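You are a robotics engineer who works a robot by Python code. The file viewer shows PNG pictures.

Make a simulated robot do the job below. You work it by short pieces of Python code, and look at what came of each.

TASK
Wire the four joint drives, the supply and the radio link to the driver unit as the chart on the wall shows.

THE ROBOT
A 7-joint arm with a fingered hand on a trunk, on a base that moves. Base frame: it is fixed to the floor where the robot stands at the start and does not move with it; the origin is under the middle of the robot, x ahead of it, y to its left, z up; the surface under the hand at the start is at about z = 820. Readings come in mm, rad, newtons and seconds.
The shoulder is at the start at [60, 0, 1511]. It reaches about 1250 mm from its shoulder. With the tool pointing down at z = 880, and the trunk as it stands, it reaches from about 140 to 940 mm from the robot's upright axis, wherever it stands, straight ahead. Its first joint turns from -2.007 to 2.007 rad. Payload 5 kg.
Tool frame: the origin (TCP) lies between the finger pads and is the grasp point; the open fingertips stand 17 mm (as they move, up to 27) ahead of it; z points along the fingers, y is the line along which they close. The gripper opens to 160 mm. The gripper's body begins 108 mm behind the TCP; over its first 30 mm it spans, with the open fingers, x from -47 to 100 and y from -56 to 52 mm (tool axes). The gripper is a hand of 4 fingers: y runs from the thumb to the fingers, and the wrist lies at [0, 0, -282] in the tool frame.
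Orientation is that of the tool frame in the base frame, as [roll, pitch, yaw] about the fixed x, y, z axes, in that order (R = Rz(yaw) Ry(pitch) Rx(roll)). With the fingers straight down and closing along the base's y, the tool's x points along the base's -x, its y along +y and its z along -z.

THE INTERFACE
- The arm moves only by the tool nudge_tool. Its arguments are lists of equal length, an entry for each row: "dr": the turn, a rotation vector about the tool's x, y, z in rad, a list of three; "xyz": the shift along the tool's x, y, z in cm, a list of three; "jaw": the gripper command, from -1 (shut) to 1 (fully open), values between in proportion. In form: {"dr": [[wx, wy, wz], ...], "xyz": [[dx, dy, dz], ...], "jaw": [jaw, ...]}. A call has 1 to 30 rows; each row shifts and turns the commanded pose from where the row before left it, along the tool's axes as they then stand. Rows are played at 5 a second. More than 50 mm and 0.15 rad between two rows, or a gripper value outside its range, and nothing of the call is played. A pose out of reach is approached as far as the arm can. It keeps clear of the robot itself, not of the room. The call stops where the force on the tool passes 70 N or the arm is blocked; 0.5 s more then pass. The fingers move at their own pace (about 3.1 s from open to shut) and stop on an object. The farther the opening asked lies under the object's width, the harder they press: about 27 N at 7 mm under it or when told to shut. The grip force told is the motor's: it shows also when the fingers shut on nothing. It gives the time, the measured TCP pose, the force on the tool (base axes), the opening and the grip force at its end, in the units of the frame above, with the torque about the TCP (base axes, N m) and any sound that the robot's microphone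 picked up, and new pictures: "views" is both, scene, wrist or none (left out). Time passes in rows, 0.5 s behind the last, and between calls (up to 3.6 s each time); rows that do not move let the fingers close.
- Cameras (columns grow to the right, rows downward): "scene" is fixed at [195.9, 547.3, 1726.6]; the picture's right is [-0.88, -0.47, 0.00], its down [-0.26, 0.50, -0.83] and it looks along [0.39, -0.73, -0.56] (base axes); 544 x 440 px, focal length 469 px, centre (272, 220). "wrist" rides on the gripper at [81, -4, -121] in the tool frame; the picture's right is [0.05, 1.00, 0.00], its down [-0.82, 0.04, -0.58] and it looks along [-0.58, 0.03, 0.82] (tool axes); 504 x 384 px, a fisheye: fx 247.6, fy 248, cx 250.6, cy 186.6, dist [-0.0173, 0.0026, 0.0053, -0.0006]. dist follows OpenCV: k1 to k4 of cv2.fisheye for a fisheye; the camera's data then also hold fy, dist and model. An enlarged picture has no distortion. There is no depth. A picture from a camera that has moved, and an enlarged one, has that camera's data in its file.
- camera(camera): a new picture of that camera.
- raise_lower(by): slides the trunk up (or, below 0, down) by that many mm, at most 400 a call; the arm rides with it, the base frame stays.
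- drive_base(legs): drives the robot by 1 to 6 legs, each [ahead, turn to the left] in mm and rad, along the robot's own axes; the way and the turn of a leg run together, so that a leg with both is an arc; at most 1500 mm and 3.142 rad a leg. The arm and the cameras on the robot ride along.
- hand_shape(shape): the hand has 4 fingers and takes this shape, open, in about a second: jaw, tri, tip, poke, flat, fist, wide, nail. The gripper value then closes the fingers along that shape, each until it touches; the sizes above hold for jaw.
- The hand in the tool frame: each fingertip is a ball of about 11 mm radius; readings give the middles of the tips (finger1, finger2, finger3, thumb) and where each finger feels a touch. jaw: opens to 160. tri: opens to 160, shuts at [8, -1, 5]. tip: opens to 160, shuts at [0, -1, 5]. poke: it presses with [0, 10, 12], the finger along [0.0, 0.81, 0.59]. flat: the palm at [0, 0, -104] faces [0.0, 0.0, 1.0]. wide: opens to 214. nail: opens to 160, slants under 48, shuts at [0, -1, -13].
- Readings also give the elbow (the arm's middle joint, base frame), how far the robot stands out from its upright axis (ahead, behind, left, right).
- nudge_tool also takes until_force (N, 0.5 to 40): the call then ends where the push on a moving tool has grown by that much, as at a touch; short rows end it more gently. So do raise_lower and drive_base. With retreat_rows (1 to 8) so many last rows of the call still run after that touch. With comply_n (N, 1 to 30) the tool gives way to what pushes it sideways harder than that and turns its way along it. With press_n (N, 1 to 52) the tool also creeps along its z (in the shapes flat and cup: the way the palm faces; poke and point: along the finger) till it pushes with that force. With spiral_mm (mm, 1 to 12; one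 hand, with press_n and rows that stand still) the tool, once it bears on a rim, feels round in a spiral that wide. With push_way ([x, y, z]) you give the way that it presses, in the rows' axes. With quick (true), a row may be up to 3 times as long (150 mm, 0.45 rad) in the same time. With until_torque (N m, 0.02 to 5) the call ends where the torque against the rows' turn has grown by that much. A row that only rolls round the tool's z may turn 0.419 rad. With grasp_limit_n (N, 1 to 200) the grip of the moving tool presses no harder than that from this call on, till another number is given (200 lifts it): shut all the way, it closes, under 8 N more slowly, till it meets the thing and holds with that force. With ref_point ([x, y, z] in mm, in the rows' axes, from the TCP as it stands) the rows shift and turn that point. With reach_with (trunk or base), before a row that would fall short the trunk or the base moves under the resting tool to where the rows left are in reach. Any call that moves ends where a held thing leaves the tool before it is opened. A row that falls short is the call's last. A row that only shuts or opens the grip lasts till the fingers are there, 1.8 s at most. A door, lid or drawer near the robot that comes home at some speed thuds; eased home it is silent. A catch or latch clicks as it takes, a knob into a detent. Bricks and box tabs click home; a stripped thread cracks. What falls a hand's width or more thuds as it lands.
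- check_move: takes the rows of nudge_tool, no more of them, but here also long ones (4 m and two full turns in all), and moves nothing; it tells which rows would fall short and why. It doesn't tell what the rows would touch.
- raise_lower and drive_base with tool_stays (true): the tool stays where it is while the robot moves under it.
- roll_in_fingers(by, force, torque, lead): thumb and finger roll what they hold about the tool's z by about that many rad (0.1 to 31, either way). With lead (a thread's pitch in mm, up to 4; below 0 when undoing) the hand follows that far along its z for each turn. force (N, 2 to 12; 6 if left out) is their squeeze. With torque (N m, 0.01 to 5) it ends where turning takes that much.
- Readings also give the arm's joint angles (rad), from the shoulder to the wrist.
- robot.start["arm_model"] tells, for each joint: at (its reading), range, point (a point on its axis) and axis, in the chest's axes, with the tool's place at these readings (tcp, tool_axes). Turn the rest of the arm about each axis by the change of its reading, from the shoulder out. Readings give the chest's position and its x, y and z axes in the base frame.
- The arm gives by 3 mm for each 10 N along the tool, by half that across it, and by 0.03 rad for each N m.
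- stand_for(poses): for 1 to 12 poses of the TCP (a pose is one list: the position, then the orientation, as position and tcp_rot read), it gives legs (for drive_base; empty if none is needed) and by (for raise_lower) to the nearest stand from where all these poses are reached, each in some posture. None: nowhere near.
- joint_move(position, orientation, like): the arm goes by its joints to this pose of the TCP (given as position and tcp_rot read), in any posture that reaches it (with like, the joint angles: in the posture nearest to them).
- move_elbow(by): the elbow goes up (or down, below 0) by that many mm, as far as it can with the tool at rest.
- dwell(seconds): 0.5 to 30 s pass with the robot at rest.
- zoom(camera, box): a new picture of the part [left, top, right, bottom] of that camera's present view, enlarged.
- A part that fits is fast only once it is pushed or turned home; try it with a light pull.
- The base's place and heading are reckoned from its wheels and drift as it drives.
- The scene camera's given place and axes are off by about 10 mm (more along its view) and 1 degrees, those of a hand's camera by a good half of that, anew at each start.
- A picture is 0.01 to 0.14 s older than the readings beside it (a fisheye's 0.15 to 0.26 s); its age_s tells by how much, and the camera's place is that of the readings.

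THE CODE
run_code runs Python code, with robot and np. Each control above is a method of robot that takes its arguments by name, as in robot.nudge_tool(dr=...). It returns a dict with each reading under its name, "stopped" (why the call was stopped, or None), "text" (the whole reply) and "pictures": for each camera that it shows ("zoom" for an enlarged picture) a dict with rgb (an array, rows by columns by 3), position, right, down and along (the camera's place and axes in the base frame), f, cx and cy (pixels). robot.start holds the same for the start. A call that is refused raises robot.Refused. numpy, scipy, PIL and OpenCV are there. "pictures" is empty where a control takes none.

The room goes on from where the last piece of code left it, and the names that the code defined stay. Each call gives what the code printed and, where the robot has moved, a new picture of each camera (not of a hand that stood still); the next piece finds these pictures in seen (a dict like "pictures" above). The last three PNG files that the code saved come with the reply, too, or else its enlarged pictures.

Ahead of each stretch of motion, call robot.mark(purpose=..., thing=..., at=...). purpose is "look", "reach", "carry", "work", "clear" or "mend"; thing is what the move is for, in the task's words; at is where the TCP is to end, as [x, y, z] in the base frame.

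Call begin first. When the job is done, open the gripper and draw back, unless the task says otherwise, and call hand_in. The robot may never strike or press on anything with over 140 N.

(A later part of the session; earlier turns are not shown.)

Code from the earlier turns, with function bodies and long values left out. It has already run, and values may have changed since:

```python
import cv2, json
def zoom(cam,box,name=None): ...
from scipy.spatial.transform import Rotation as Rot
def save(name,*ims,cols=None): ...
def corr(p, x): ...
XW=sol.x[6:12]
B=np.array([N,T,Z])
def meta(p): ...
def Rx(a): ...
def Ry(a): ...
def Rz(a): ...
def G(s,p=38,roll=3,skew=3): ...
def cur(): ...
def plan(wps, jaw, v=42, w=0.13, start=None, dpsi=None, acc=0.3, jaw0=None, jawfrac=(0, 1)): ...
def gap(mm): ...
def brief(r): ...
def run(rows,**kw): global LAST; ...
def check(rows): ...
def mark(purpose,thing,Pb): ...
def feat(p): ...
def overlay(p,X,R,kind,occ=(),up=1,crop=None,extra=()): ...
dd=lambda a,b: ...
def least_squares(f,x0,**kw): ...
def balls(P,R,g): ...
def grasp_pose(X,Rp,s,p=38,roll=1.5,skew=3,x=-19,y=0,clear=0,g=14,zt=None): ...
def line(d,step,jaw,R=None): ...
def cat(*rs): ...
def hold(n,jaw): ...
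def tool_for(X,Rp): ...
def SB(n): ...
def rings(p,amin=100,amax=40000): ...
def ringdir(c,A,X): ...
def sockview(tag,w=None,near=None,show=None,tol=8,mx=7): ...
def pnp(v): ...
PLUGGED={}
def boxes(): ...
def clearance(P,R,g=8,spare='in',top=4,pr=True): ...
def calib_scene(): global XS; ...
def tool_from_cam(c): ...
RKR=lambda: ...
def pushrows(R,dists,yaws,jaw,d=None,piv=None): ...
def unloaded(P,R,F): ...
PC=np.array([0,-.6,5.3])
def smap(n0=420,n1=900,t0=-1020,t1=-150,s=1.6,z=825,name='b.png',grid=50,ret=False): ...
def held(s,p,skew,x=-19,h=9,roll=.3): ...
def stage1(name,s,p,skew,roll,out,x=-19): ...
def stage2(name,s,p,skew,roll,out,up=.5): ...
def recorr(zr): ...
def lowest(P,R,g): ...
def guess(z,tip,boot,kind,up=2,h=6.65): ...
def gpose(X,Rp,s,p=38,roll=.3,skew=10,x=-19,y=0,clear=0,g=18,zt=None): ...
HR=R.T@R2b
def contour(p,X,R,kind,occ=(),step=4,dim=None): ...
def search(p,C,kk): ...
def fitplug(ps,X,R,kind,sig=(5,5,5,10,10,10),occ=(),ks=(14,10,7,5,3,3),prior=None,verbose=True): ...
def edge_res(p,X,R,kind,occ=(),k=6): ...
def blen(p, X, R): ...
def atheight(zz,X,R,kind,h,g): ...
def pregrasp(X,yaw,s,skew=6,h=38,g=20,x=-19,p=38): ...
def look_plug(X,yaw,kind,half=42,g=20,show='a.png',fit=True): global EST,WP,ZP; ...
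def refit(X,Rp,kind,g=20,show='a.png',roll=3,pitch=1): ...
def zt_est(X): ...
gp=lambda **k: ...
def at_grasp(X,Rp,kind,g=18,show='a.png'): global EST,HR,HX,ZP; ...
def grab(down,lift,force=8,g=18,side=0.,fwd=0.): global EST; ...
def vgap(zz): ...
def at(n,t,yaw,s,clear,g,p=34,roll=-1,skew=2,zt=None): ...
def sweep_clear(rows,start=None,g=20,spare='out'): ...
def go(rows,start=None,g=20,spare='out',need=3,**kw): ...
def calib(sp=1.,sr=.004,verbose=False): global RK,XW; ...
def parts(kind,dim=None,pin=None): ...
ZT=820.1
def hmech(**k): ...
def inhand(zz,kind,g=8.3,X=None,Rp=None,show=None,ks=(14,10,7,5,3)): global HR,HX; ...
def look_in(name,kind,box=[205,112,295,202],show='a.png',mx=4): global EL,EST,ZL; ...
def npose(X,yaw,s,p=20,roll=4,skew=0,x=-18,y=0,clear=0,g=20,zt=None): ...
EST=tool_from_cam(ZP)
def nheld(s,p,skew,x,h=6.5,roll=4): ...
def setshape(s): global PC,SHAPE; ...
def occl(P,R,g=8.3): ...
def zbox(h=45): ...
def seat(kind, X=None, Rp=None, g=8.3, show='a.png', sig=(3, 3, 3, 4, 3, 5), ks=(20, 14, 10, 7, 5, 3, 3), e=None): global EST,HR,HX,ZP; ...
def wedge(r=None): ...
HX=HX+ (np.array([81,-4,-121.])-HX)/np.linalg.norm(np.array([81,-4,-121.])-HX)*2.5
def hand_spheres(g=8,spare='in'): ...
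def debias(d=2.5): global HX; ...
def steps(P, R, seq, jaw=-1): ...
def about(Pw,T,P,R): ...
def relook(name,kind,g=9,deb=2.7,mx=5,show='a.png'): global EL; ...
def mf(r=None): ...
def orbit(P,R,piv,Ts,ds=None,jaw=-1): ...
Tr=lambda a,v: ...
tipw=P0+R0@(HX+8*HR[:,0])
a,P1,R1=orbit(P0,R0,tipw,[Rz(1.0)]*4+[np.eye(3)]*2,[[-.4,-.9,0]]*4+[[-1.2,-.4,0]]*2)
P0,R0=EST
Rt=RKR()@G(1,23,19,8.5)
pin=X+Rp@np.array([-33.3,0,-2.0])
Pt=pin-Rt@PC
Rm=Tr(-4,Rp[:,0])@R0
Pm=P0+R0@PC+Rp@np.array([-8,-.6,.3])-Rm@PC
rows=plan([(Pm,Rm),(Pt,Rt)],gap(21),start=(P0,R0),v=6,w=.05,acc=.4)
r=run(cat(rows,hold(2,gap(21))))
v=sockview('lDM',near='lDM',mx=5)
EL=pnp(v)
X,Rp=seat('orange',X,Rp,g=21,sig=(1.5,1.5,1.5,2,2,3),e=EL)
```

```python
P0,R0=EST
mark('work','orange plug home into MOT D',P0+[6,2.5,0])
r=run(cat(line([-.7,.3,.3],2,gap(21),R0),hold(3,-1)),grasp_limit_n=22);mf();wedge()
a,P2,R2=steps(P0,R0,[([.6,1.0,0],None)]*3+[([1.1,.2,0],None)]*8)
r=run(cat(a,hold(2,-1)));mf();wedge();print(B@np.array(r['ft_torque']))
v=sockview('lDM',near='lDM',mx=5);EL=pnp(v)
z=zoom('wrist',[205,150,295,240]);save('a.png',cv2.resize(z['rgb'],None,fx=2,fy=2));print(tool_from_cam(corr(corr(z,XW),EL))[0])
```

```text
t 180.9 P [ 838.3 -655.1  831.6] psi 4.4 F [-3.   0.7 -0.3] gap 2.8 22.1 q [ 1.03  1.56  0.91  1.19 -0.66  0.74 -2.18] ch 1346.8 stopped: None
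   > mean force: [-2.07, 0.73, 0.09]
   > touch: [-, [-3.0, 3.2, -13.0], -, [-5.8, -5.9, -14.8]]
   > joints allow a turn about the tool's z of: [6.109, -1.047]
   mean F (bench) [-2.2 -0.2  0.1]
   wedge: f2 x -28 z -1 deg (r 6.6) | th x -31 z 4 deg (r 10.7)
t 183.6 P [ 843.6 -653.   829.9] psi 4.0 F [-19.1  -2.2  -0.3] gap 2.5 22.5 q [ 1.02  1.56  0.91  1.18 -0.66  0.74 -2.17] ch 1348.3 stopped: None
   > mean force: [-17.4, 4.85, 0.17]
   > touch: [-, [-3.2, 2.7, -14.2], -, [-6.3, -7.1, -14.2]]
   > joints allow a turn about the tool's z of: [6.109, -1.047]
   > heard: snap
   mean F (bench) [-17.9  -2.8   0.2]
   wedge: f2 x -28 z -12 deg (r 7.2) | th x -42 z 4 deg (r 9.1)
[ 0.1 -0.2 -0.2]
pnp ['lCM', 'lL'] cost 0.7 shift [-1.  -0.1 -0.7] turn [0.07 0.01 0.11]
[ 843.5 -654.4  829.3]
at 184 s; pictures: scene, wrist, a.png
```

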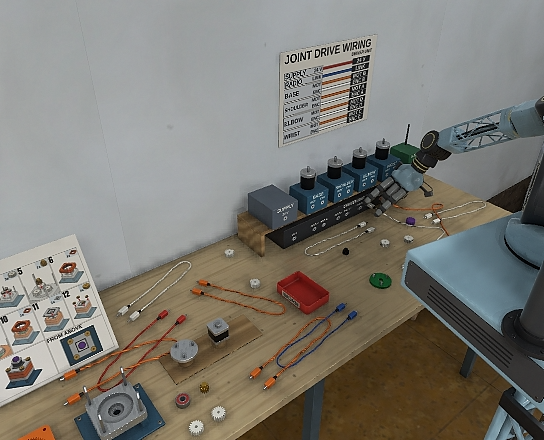

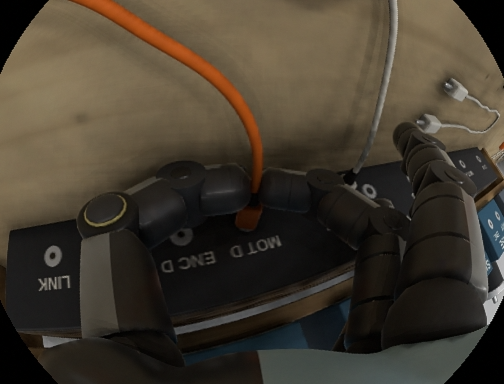

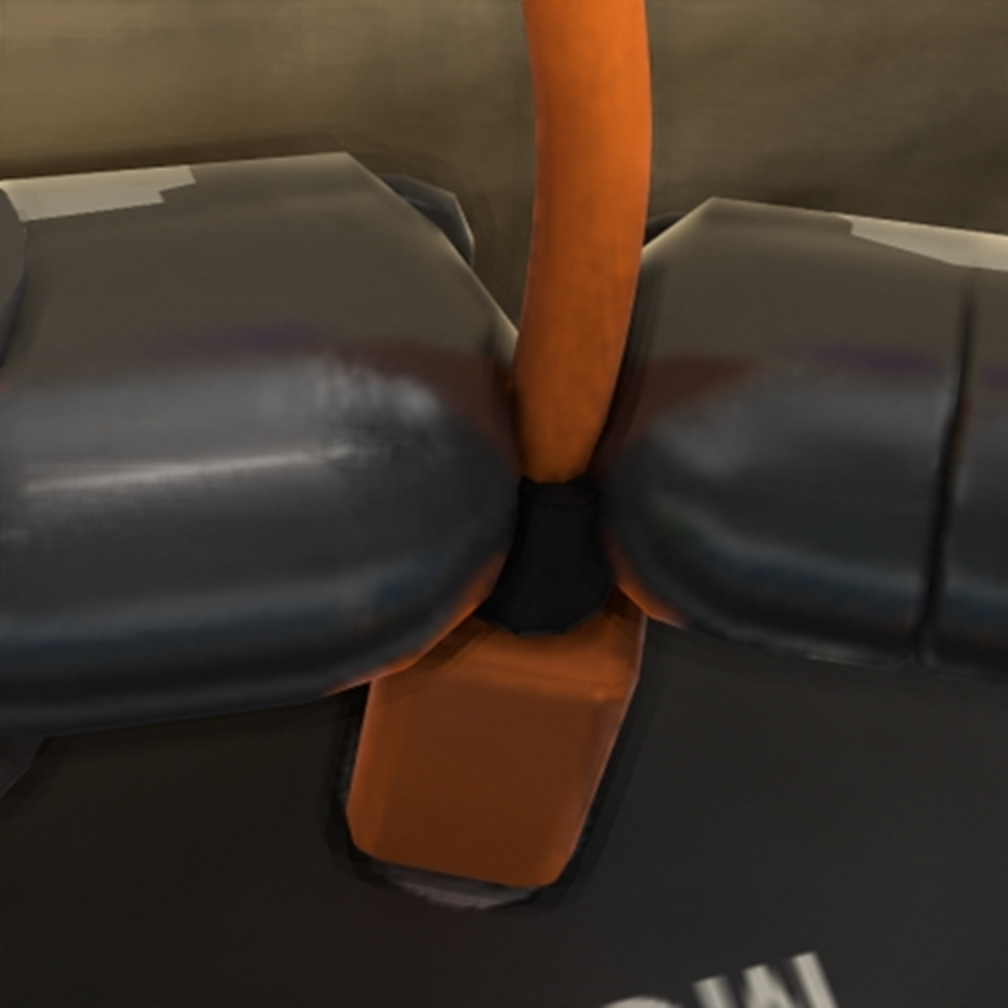

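```python
P0,R0=cur()
r=run(cat(line([-11.5,-2,0],3,-1,R0),hold(3,-1)));mf();wedge()
z=zoom('wrist',[205,150,295,240]);save('a.png',cv2.resize(z['rgb'],None,fx=2,fy=2))
smap(500,900,-1000,-450,2.0)
```

```text
t 185.1 P [ 841.9 -652.6  830.4] psi 4.3 F [ 8.  -1.7  0.6] gap 1.4 21.9 q [ 1.02  1.56  0.91  1.19 -0.66  0.74 -2.18] ch 1348.2 stopped: None
   > mean force: [5.6, -4.86, -0.21]
   > touch: [-, [-0.5, 1.5, -14.2], -, [-4.7, -5.8, -14.4]]
   > joints allow a turn about the tool's z of: [6.109, -1.047]
   mean F (bench) [ 7.1 -2.1 -0.2]
   wedge: f2 x -5 z -10 deg (r 7.6) | th x -29 z 2 deg (r 9.3)
at 185 s; pictures: scene, wrist, a.png, b.png
```

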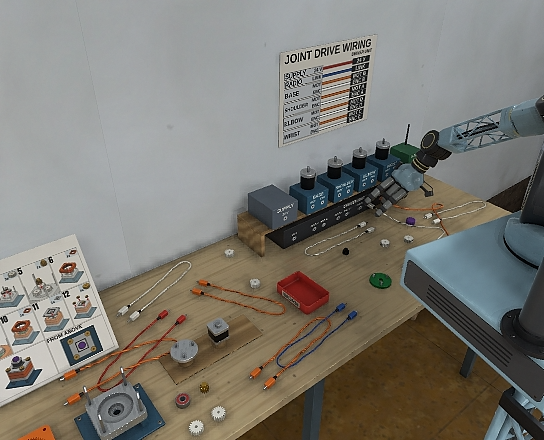

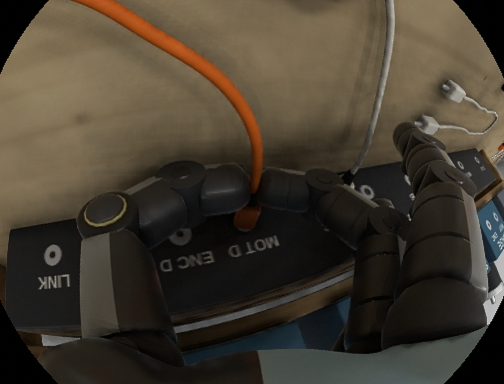

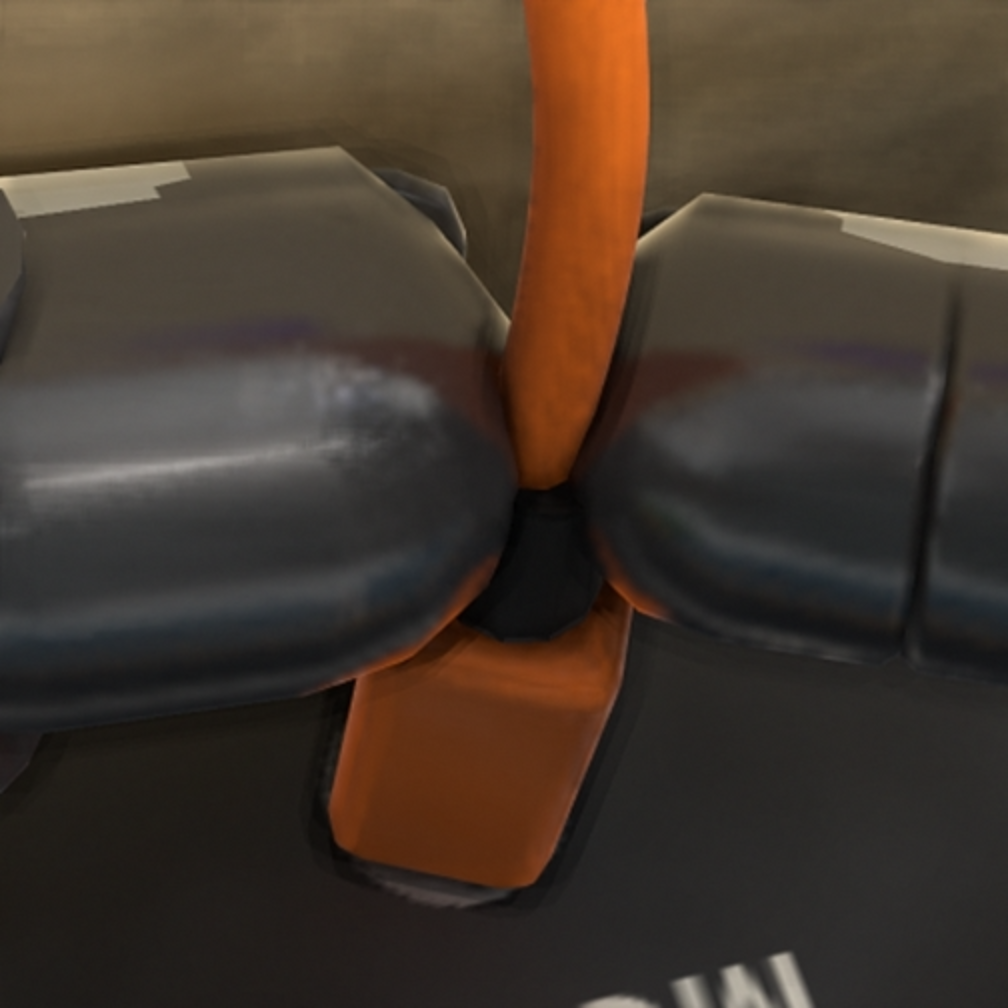

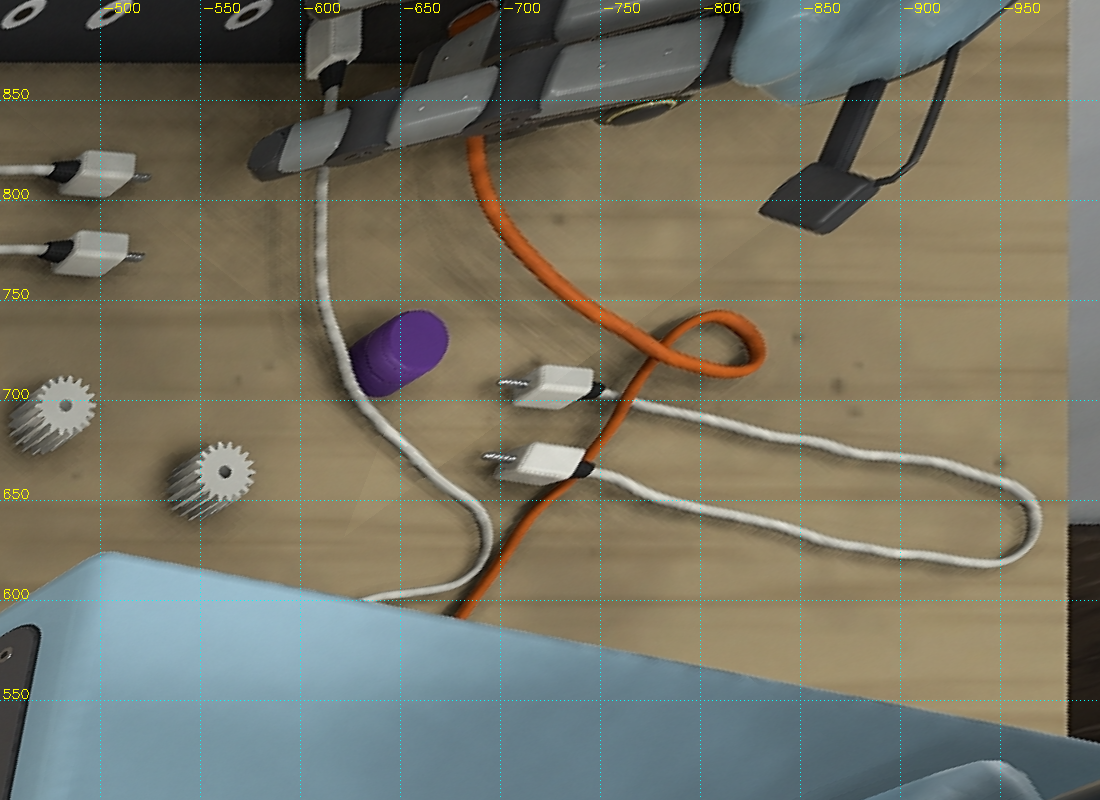

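```python
PLUGGED.add('lDM')
P0,R0=cur()
Pr=P0+[-45,-5,75];Rr=Rz(-22)@G(1,12,8,0)
mark('clear','orange plug in MOT D',Pr)
rows=cat(line([3,0,0],3,gap(22),R0),hold(1,gap(22)),plan([(P0+[-6,0,22],R0),(Pr,Rr)],gap(22),start=(P0+[2,0,0],R0),v=30))
r=go(rows,g=22,need=0)
if r is not None:
    setshape('tip');print('open hand',end='');clearance(*cur(),160,'out')
    LAST=robot.hand_shape(shape='tip');brief(LAST)
    P,R=pregrasp(np.array([689,-706.]),82,-1,skew=0,h=50)
    mark('reach','white cable plug for ENC D',P)
    P0,R0=cur()
    rows=plan([((P0+P)/2+[0,0,15],None),(P,R)],gap(18),dpsi='cw')
    r=go(rows,g=60,need=3)
    z=corr(zoom('wrist',[160,95,340,235]),XW);EST=tool_from_cam(z);save('a.png',cv2.resize(z['rgb'],None,fx=2,fy=2))
```

```text
Traceback (most recent call last):
  File "code108", line 1, in <module>
    PLUGGED.add('lDM')
    ^^^^^^^^^^^
AttributeError: 'dict' object has no attribute 'add'
at 185 s; pictures: none, as the robot has not moved
```

```python
print(PLUGGED);PLUGGED['lDM']='orange'
P0,R0=cur()
Pr=P0+[-45,-5,75];Rr=Rz(-22)@G(1,12,8,0)
mark('clear','orange plug in MOT D',Pr)
rows=cat(line([3,0,0],3,gap(22),R0),hold(1,gap(22)),plan([(P0+[-6,0,22],R0),(Pr,Rr)],gap(22),start=(P0+[2,0,0],R0),v=30))
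r=go(rows,g=22,need=0)
if r is not None:
    setshape('tip');print('open hand',end='');cl=clearance(*cur(),160,'out')
    if cl>5:
        LAST=robot.hand_shape(shape='tip');brief(LAST)
        P,R=pregrasp(np.array([689,-706.]),82,-1,skew=0,h=50)
        mark('reach','white cable plug for ENC D',P)
        P0,R0=cur()
        rows=plan([((P0+P)/2+[0,0,15],None),(P,R)],gap(18),dpsi='cw')
        r=go(rows,g=60,need=3)
        z=corr(zoom('wrist',[160,95,340,235]),XW);EST=tool_from_cam(z);save('a.png',cv2.resize(z['rgb'],None,fx=2,fy=2))
```

```text
{'lCE': 'W2'}
path clearance [0, 0, 0, 5, 21, 15, 8, 1, -3, -5]
10 rows: every row is in reach
fingertips at the last pose, as now bent (base frame): [[503.0, -840.0, 910.0], [457.0, -920.0, 921.0], [542.0, -883.0, 922.0], [440.0, -935.0, 919.0]]
t 187.5 P [ 794.  -658.   906.5] psi -22.3 F [-2.4  0.5  1. ] gap 22.5 0.1 q [ 0.86  1.15  0.54  1.54 -0.64  0.45 -1.45] ch 1346.6 stopped: None
   > touch: [-, -, [-37.4, 136.3, -11.8], -]
   > joints allow a turn about the tool's z of: [5.76, -1.92]
open hand   clear: sparenail/drv-60 -0.2, spare/drv-60 1.1, spare/shelf 27.1, sparenail/shelf 30.4
at 187 s; pictures: scene, wrist
```

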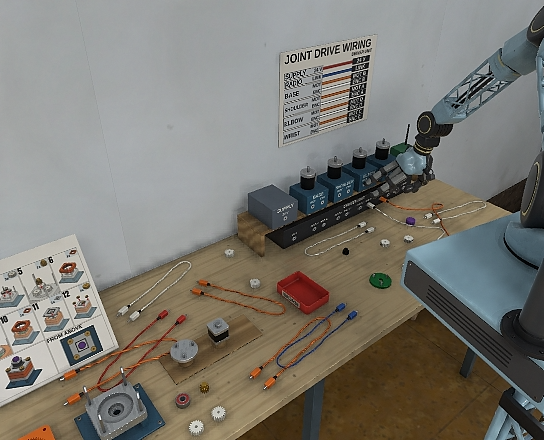

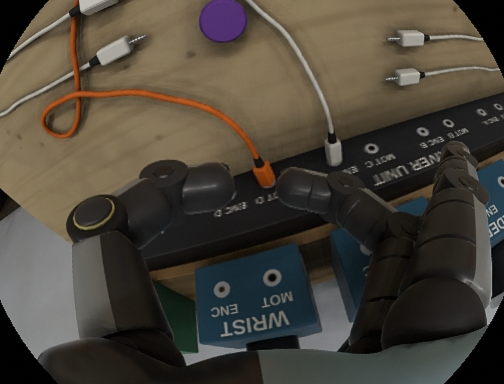

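```python
def go(rows,start=None,g=20,spare='out',need=3,skip=(0,0),**kw):
    m=sweep_clear(rows,start,g,spare);c=robot.check_move(**rows) if len(rows['dr'])<=30 else check(rows)
    ok='every row is in reach' in c['text']
    if not ok: print(c['text'])
    if m[skip[0]:len(m)-skip[1]].min(initial=99)<need or not ok: print('NOT RUN');return None
    return run(rows,**kw)
setshape('nail')
P0,R0=cur()
Pr=np.array([715,-680,915.]);mark('clear','orange plug in MOT D',Pr)
r=go(plan([(Pr,Rz(-12)@R0)],gap(22),v=35),g=22,need=3)
setshape('tip');print('open hand',end='');cl=clearance(*cur(),160,'out')
if r is not None and cl>8:
    LAST=robot.hand_shape(shape='tip');brief(LAST)
    P,R=pregrasp(np.array([689,-706.]),82,-1,skew=0,h=50)
    mark('reach','white cable plug for ENC D',P)
    P0,R0=cur()
    rows=plan([((P0+P)/2+[0,0,12],None),(P,R)],gap(18),dpsi='cw')
    r=go(rows,g=60,need=8)
    z=corr(zoom('wrist',[160,95,340,235]),XW);EST=tool_from_cam(z);save('a.png',cv2.resize(z['rgb'],None,fx=2,fy=2))
```

```text
path clearance [6, 19, 38, 51, 58]
t 188.9 P [ 715.7 -678.3  916.2] psi -35.0 F [0.6 0.5 0.4] gap 22.0 0.0 q [ 0.89  1.04  0.42  1.72 -0.6   0.3  -1.28] ch 1348.1 stopped: None
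   > joints allow a turn about the tool's z of: [5.76, -2.094]
open hand   clear: sparenail/drv-60 55.7, spare/drv-60 58.4, thnail/table 62.8, th/table 66.3
t 189.8 P [ 715.2 -678.7  915.5] psi -34.9 F [ 0.3 -0.3 -0.2] gap 158.3 0.0 q [ 0.89  1.04  0.42  1.72 -0.6   0.3  -1.28] ch 1348.1 stopped: None
path clearance [54, 50, 44, 40, 36, 35, 35, 37, 41, 46, 48, 49, 49]
t 193.1 P [ 687.6 -727.9  891.1] psi 262.2 F [ 0.6 -0.1 -0.3] gap 21.7 16.7 q [ 0.96  1.42  0.46  0.99 -0.02  1.28 -0.81] ch 1348.2 stopped: None
   > joints allow a turn about the tool's z of: [4.189, -2.443]
at 193 s; pictures: scene, wrist, a.png
```

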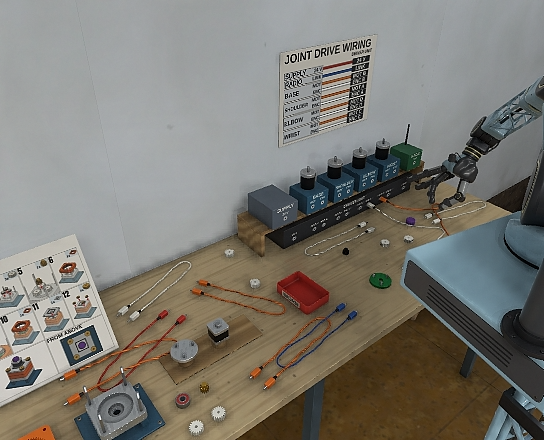

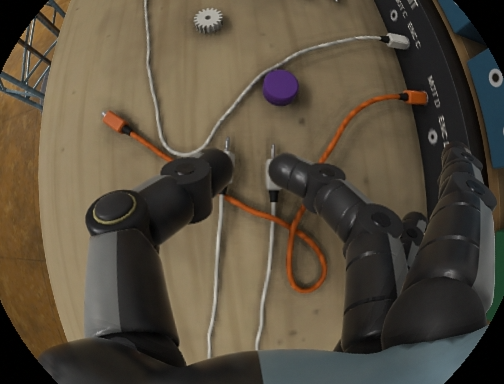

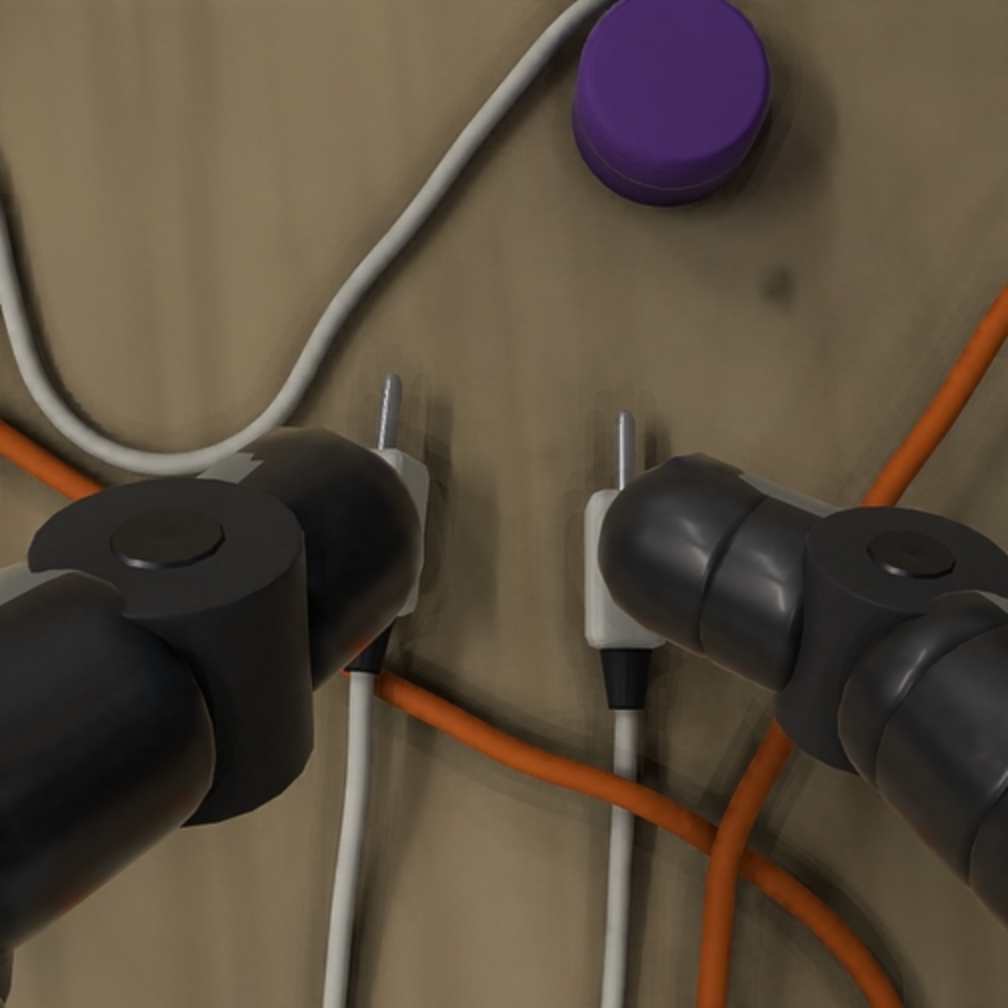

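```python
ZP=z
Xb,Rb=guess(z,(625,411),(625,709),'white');Xb,Rb=refit(Xb,Rb,'white',21.7,show=None)
Xa,Ra=guess(z,(393,374),(365,672),'white');Xa,Ra=refit(Xa,Ra,'white',21.7,show=None)
oc=occl(*EST,21.7)
im=overlay(ZP,Xb,Rb,'white',oc,up=2);im2=overlay(ZP,Xa,Ra,'white',oc,up=2);save('a.png',np.maximum(im,im2)[300:800,250:750].repeat(2,0).repeat(2,1))
print(EST[0],cur()[0])
```

```text
plug [ 708.4 -713.4  826.5] rpy [-1.1  0.1 84.3] z by length 824.0 tool z cam/read 891.0 891.1
plug [ 669.3 -703.5  826.7] rpy [ 0.2  0.1 78.5] z by length 814.3 tool z cam/read 891.0 891.1
[ 687.4 -729.6  891. ] [ 687.6 -727.9  891.1]
at 193 s; pictures: a.png
```

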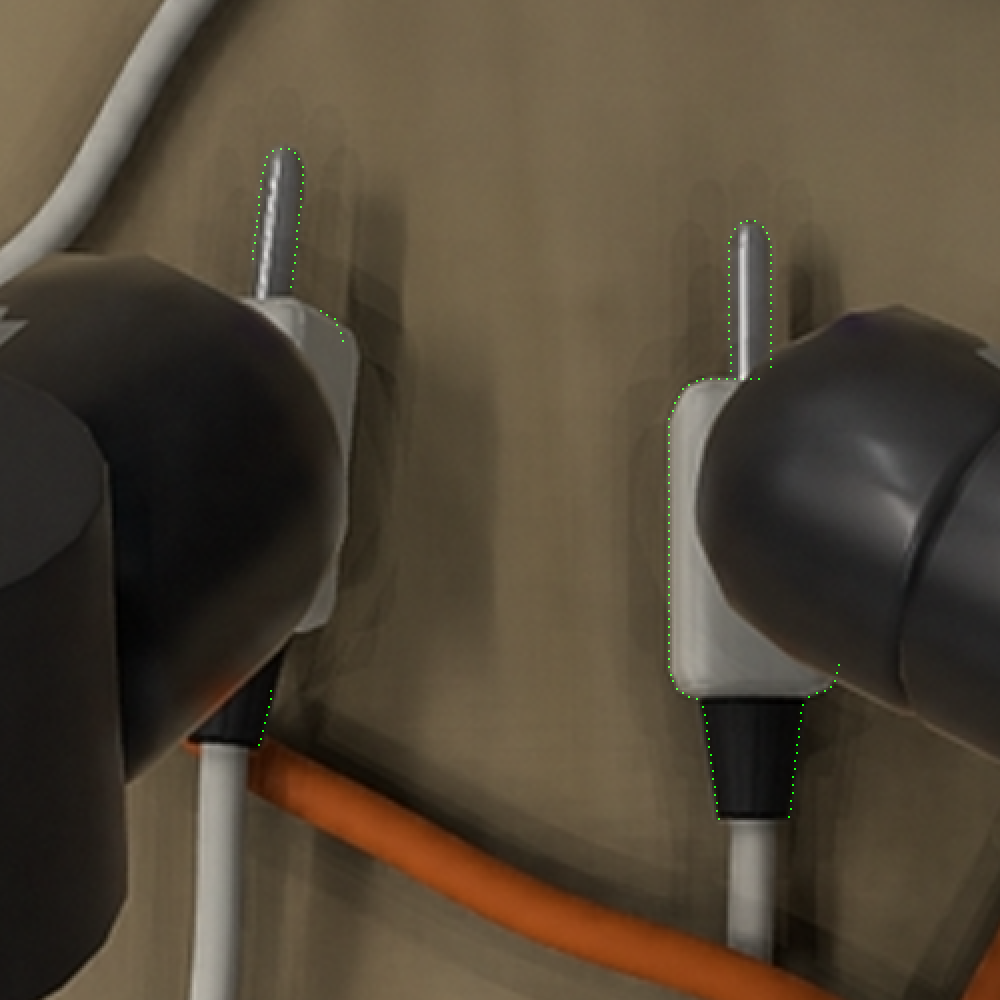

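```python
Xa=np.array([669.3,-703.5,826.7])
P,R=gpose(Xa,Ra,-1,p=38,roll=.3,skew=10,x=-18,clear=3,g=18,zt=ZT)
P0,R0=EST
mark('reach','white cable plug for ENC D',P)
rows=plan([(P+[1,0,20],R),(P,R)],gap(18),start=(P0,R0),v=22)
r=go(rows,start=EST,g=18,need=1);print(r['fingertips'])
X,Rp=seat('white',Xa,Ra,g=18,sig=(4,4,1,2,3,4))
```

```text
path clearance [49, 45, 35, 20, 9, 4]
t 194.8 P [ 665.6 -724.5  842.9] psi 248.9 F [ 0.   0.  -0.2] gap 18.3 0.0 q [ 1.04  1.42  0.46  1.14  0.06  1.05 -0.73] ch 1348.2 stopped: None
   > joints allow a turn about the tool's z of: [4.189, -2.793]
[[29.9, 125.3, -15.5], [0.4, 19.0, 5.8], [-29.6, 125.8, -15.1], [0.3, -20.0, 3.7]]
plug [ 670.3 -701.4  827.9] rpy [ 4.5  1.5 79.5] | pinch in plug axes [-19.3   0.4  10.4] tool y in plug axes (skew,roll) 10.7 4.5 tilt 39.2 | tool [ 666.7 -723.5  842.9]
at 195 s; pictures: scene, wrist, a.png
```

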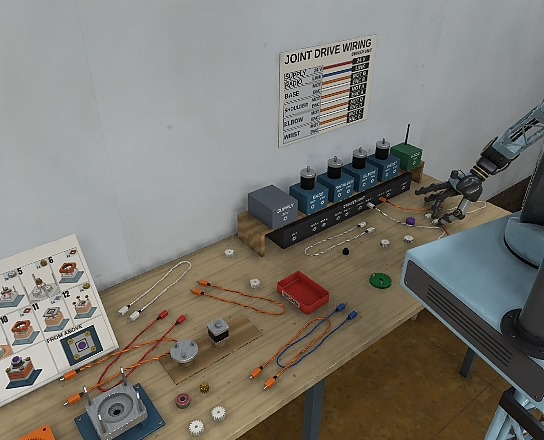

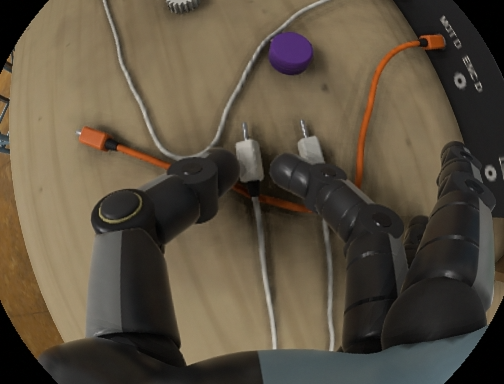

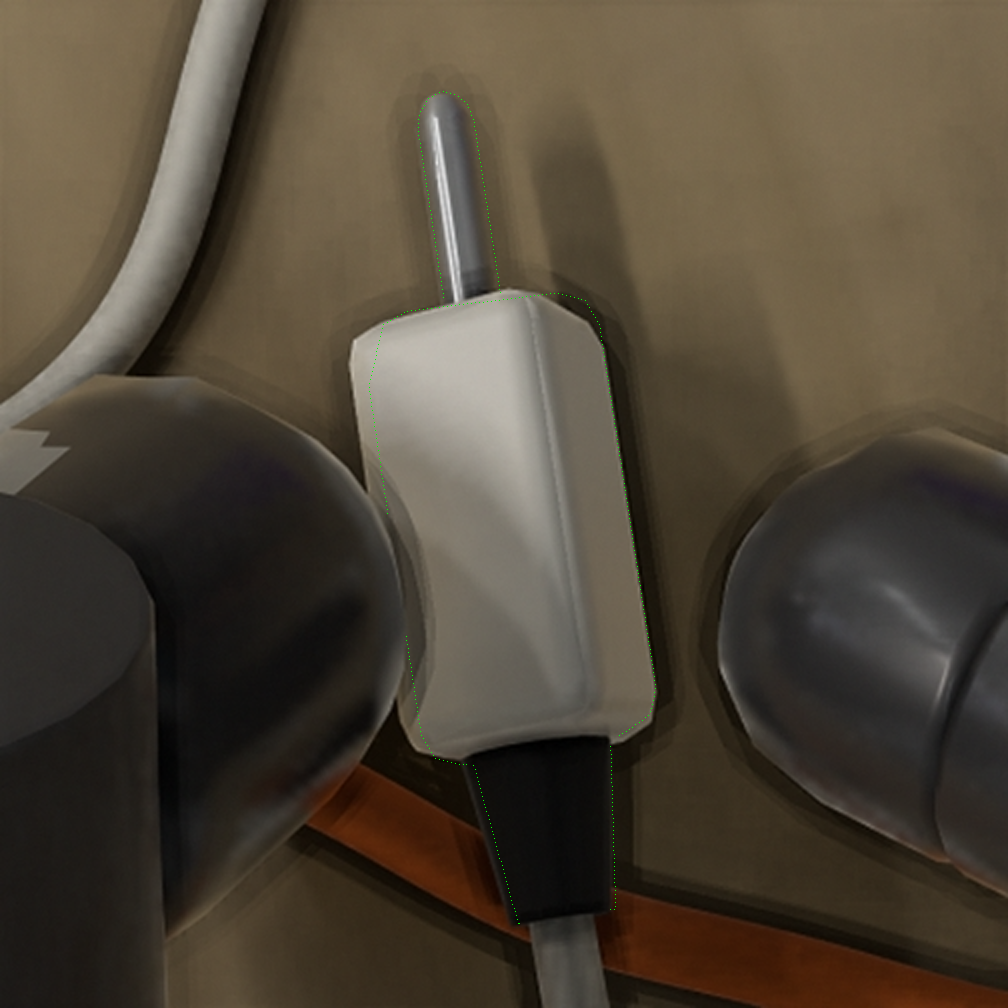

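```python
X,Rp=seat('white',X,Rz(79)@Ry(2)@Rx(-22),g=18,sig=(4,4,1,10,3,4))
```

```text
plug [ 670.1 -701.5  828.3] rpy [-21.4   3.1  79.1] | pinch in plug axes [-19.5  -4.2   8.5] tool y in plug axes (skew,roll) 11.0 -21.8 tilt 40.8 | tool [ 666.7 -723.5  842.9]
at 195 s; pictures: a.png
```

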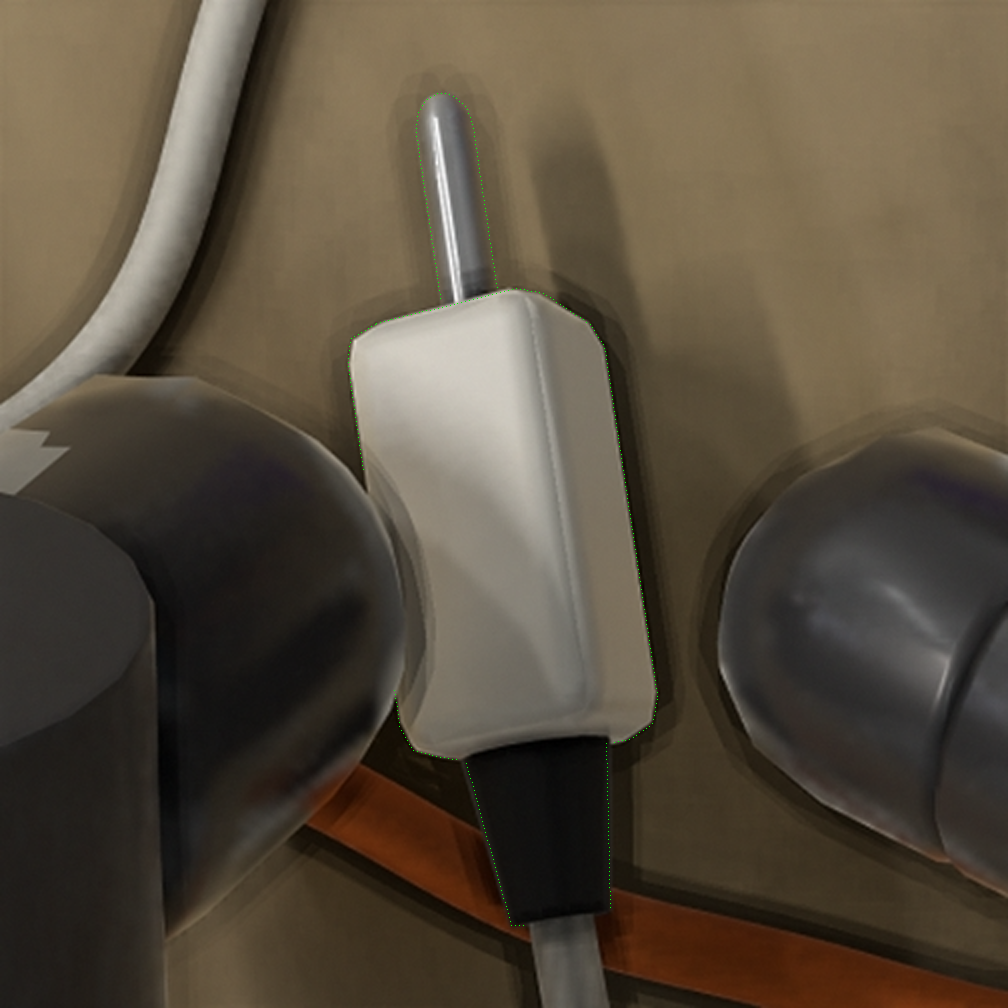

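```python
P0,R0=EST
rgt=-Rz(79)[:,1]
r=run(cat(line(.6*rgt+[0,0,-3.6],2,gap(18),R0),hold(2,-1)),grasp_limit_n=9);wedge()
X,Rp=seat('white',X,Rz(79)@Ry(2)@Rx(-10),g=9,sig=(3,3,1,12,3,6))
```

```text
t 196.6 P [ 665.8 -723.8  842.3] psi 249.0 F [ 1.7 -1.1  2.6] gap 8.9 9.4 q [ 1.04  1.42  0.46  1.14  0.06  1.04 -0.73] ch 1348.3 stopped: None
   > mean force: [-0.21, -0.48, 1.12]
   > touch: [-, [-0.7, 6.6, 6.5], [-35.4, 113.0, 0.9], [-2.8, -7.5, 6.8]]
   > joints allow a turn about the tool's z of: [4.189, -2.793]
   wedge: f2 x -5 z -1 deg (r 7.8) | th x -16 z 18 deg (r 10.7)
plug [ 672.3 -703.2  829.1] rpy [-36.9   1.4  78.8] | pinch in plug axes [-18.9  -4.2   6.3] tool y in plug axes (skew,roll) 12.4 -36.2 tilt 41.9 | tool [ 667.5 -724.7  841.3]
at 197 s; pictures: scene, wrist, a.png
```

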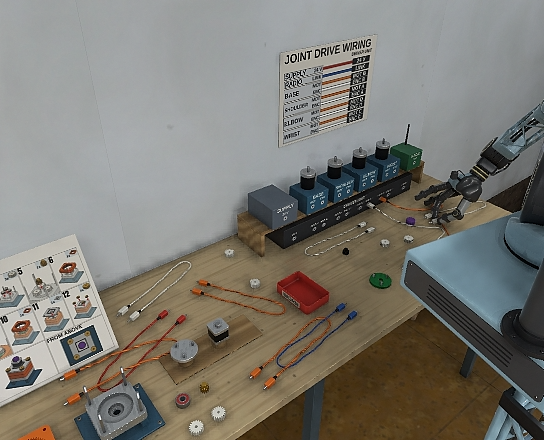

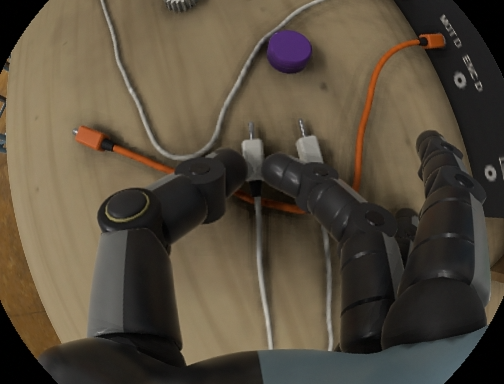

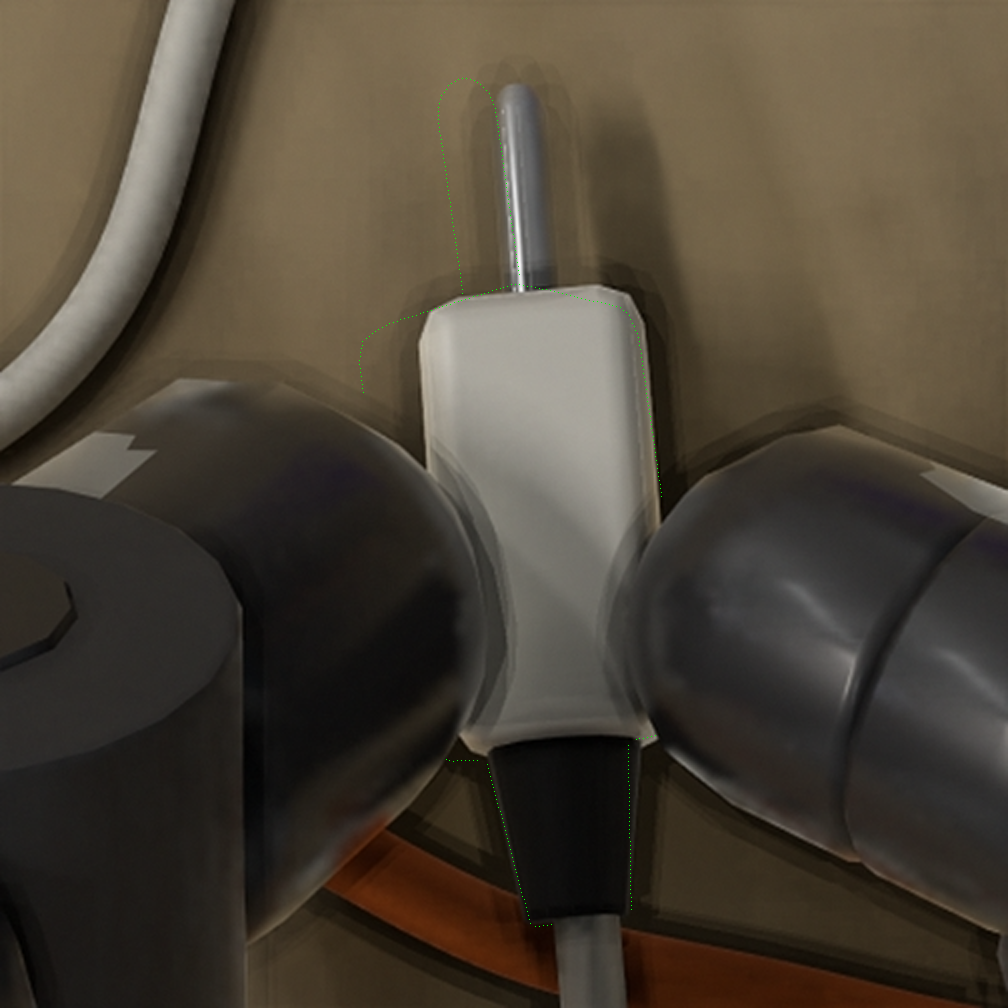

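```python
X,Rp=seat('white',np.array([672.8,-703.2,827.5]),Rz(74)@Ry(2)@Rx(-5),g=9,sig=(3,3,1,5,3,6),ks=(30,20,14,10,7,5,3,3))
Z1=ZP;E1=EST
ZP=corr(zoom('wrist',[275,110,345,180]),XW);E2=tool_from_cam(ZP)
Xb2,Rb2=fitplug([ZP],Xb,Rb,'white',sig=(3,3,.5,2,1,4),occ=occl(*E2,9),ks=(30,20,14,10,7,5,3,3))
print(E1[0],E2[0]);save('b.png',overlay(ZP,Xb2,Rb2,'white',occl(*E2,9),up=1))
```

```text
plug [ 674.3 -703.6  827.7] rpy [-3.8  3.7 75.4] | pinch in plug axes [-19.5   0.9   8.2] tool y in plug axes (skew,roll) 6.7 -3.4 tilt 41.1 | tool [ 667.5 -724.7  841.3]
plug [ 709.  -712.   826.3] rpy [-1.9  0.4 83.9] rms 0.23 sd [0.18 0.1  0.48 0.99 0.76 0.35]
[ 667.5 -724.7  841.3] [ 667.5 -724.7  841.3]
at 197 s; pictures: a.png, b.png
```

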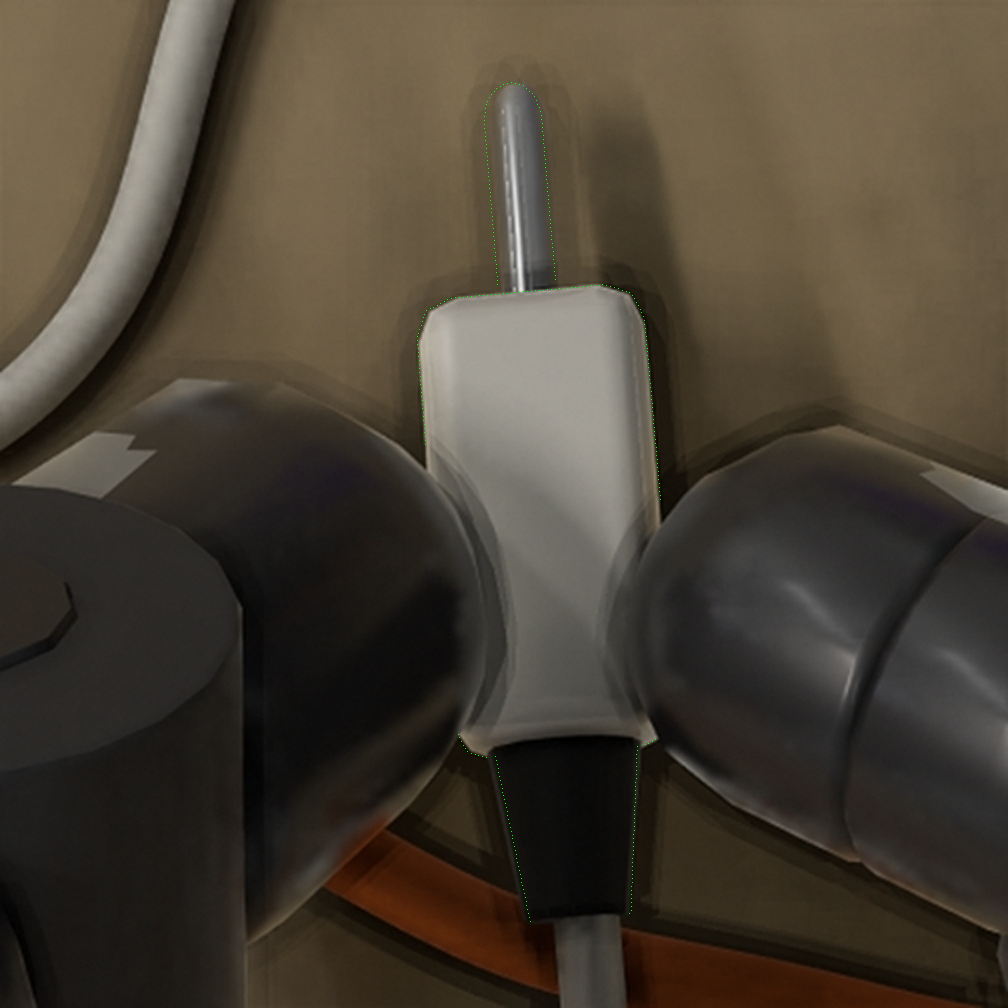

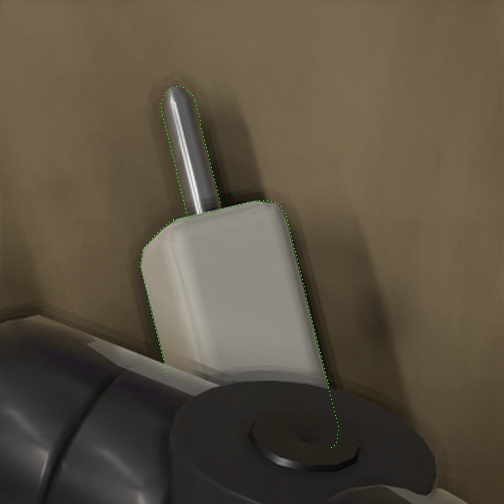

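```python
P0,R0=E1;Xb=np.array([709,-712,826.6]);Rb=Rz(84)
def pedestal(Xb,yb,s,yaw,roll=6,p=38,x=-13):
    # tool pose with the pinch over the twin's middle and the held plug just touching it
    Rt=Rz(yaw)@G(s,p,roll,0);h=(HR.T@(PC-HX))[2];pin=np.r_[Xb[:2],ZT+13+6.5+h]+Rz(yb)@np.array([x,0,0])
    pin[:2]-=(Rt@(PC-(HX+HR@np.array([(HR.T@(PC-HX))[0],0,-6.5]))))[:2]*-1*0
    return pin-Rt@PC,Rt
Pp,Rt=pedestal(Xb,84,-1,75,roll=5.5)
print('plug there',Pp+Rt@HX,Rot.from_matrix(Rt@HR).as_euler('xyz',degrees=True));clearance(Pp-[0,0,7],Rt,8.5)
mark('work','white plug: seat it deeper in the pinch on its twin',Pp-[0,0,7])
rows=plan([(P0+[3,0,15],None),(P0+(Pp-P0)*[.5,.5,0]+[0,0,22],None),(Pp+[-2,0,5],Rt),(Pp+[0,0,1.5],Rt)],-1,start=(P0-[0,0,1],R0),v=16,acc=.4)
r=go(cat(rows,hold(2,-1)),start=E1,g=8.5,spare='in',need=-20);mf();wedge()
X,Rp=seat('white',g=9,sig=(3,3,2,5,3,6))
```

```text
plug there [ 712.5 -706.6  838.5] [-8.5  4.  81.3]
   clear: sparenail/table 0.1, spare/table 2.8, thnail/table 3.5, th/table 7.3
path clearance [-5, 8, 17, 18, 14, 10, 10, 10]
t 198.4 P [ 704.4 -728.3  853.3] psi 256.4 F [ 0.6 -0.1  0.6] gap 8.6 9.3 q [ 1.    1.45  0.49  1.03  0.04  1.12 -0.81] ch 1348.2 stopped: None
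   > mean force: [-0.27, -0.18, -0.3]
   > touch: [-, [-1.3, 6.1, 6.4], -, [-1.6, -6.4, 6.2]]
   > joints allow a turn about the tool's z of: [4.189, -2.618]
   mean F (bench) [-0.2 -0.3 -0.3]
   wedge: f2 x -9 z -1 deg (r 8.4) | th x -11 z 13 deg (r 9.6)
plug [ 710.9 -705.7  839.8] rpy [-10.4   3.3  80.5] | pinch in plug axes [-19.7   0.7   8.1] tool y in plug axes (skew,roll) 5.9 -6.0 tilt 40.8 | tool [ 705.  -727.5  852.9]
at 198 s; pictures: scene, wrist, a.png
```

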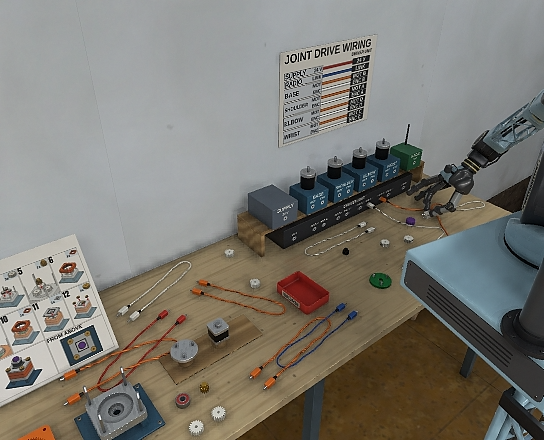

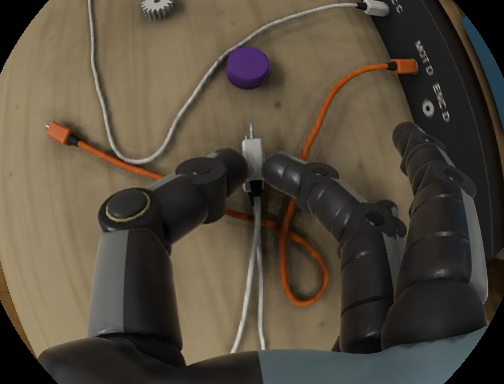

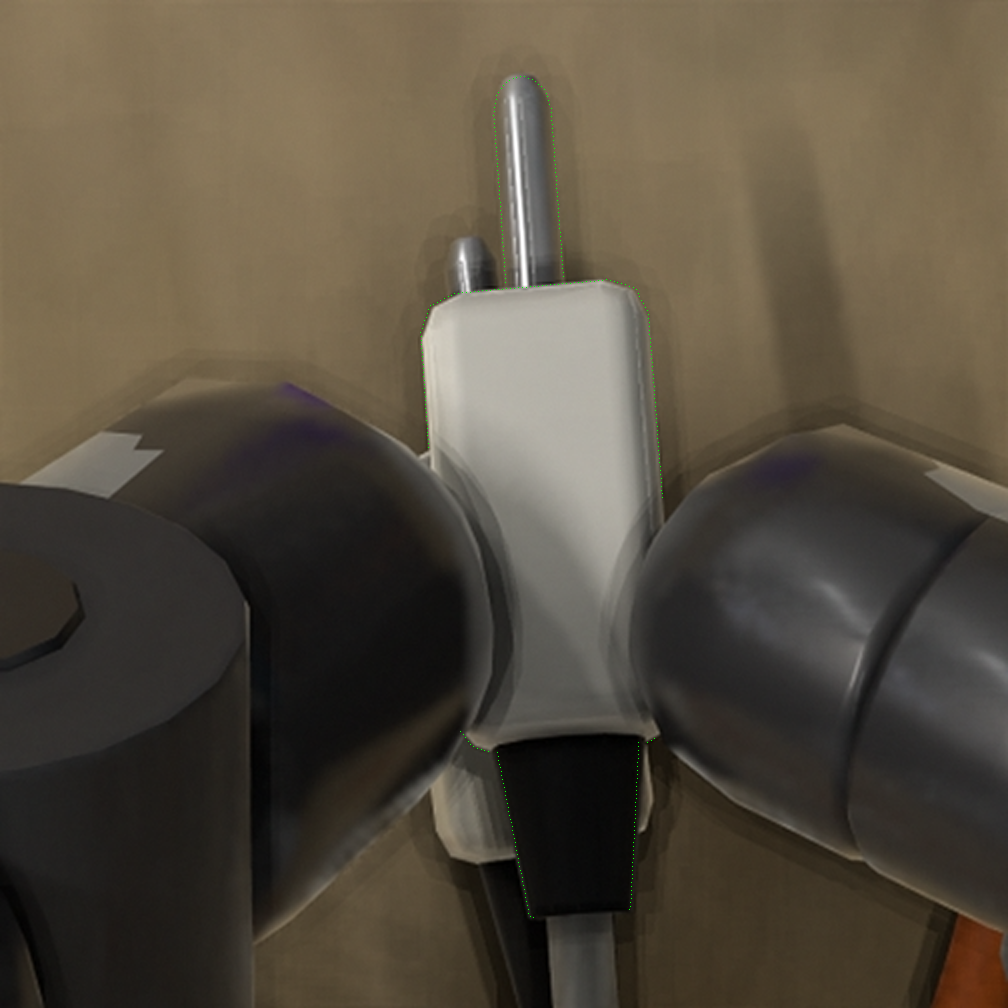

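```python
P0,R0=EST
r=run(cat(line([0,0,-10],2.5,-1,R0),hold(3,-1)),grasp_limit_n=8);mf();wedge();print(r['fingertips'])
HX=HX+R0.T@np.array([0,0,5.5])
X,Rp=seat('white',g=9,sig=(3,3,3,6,4,6))
```

```text
t 199.9 P [ 704.5 -727.   844. ] psi 256.4 F [0.3 0.1 1.9] gap 7.5 8.1 q [ 1.    1.47  0.49  1.02  0.04  1.11 -0.81] ch 1348.1 stopped: None
   > mean force: [-0.14, -0.23, 3.47]
   > touch: [-, [0.0, 5.6, 5.4], [-35.7, 93.7, 12.4], [-0.2, -7.4, 5.0]]
   > joints allow a turn about the tool's z of: [4.189, -2.618]
   mean F (bench) [-0.  -0.3  3.5]
   wedge: f2 x 3 z 0 deg (r 5.9) | th x 1 z 13 deg (r 6.9)
[[30.0, 93.7, 3.3], [-0.3, 11.5, 5.4], [-29.6, 94.8, 4.0], [-0.3, -14.1, 3.4]]
plug [ 710.3 -704.9  838.7] rpy [-1.1  2.1 78.6] | pinch in plug axes [-19.2   0.7  -0.3] tool y in plug axes (skew,roll) 4.2 3.7 tilt 40.0 | tool [ 705.2 -726.8  843.3]
at 201 s; pictures: scene, wrist, a.png
```

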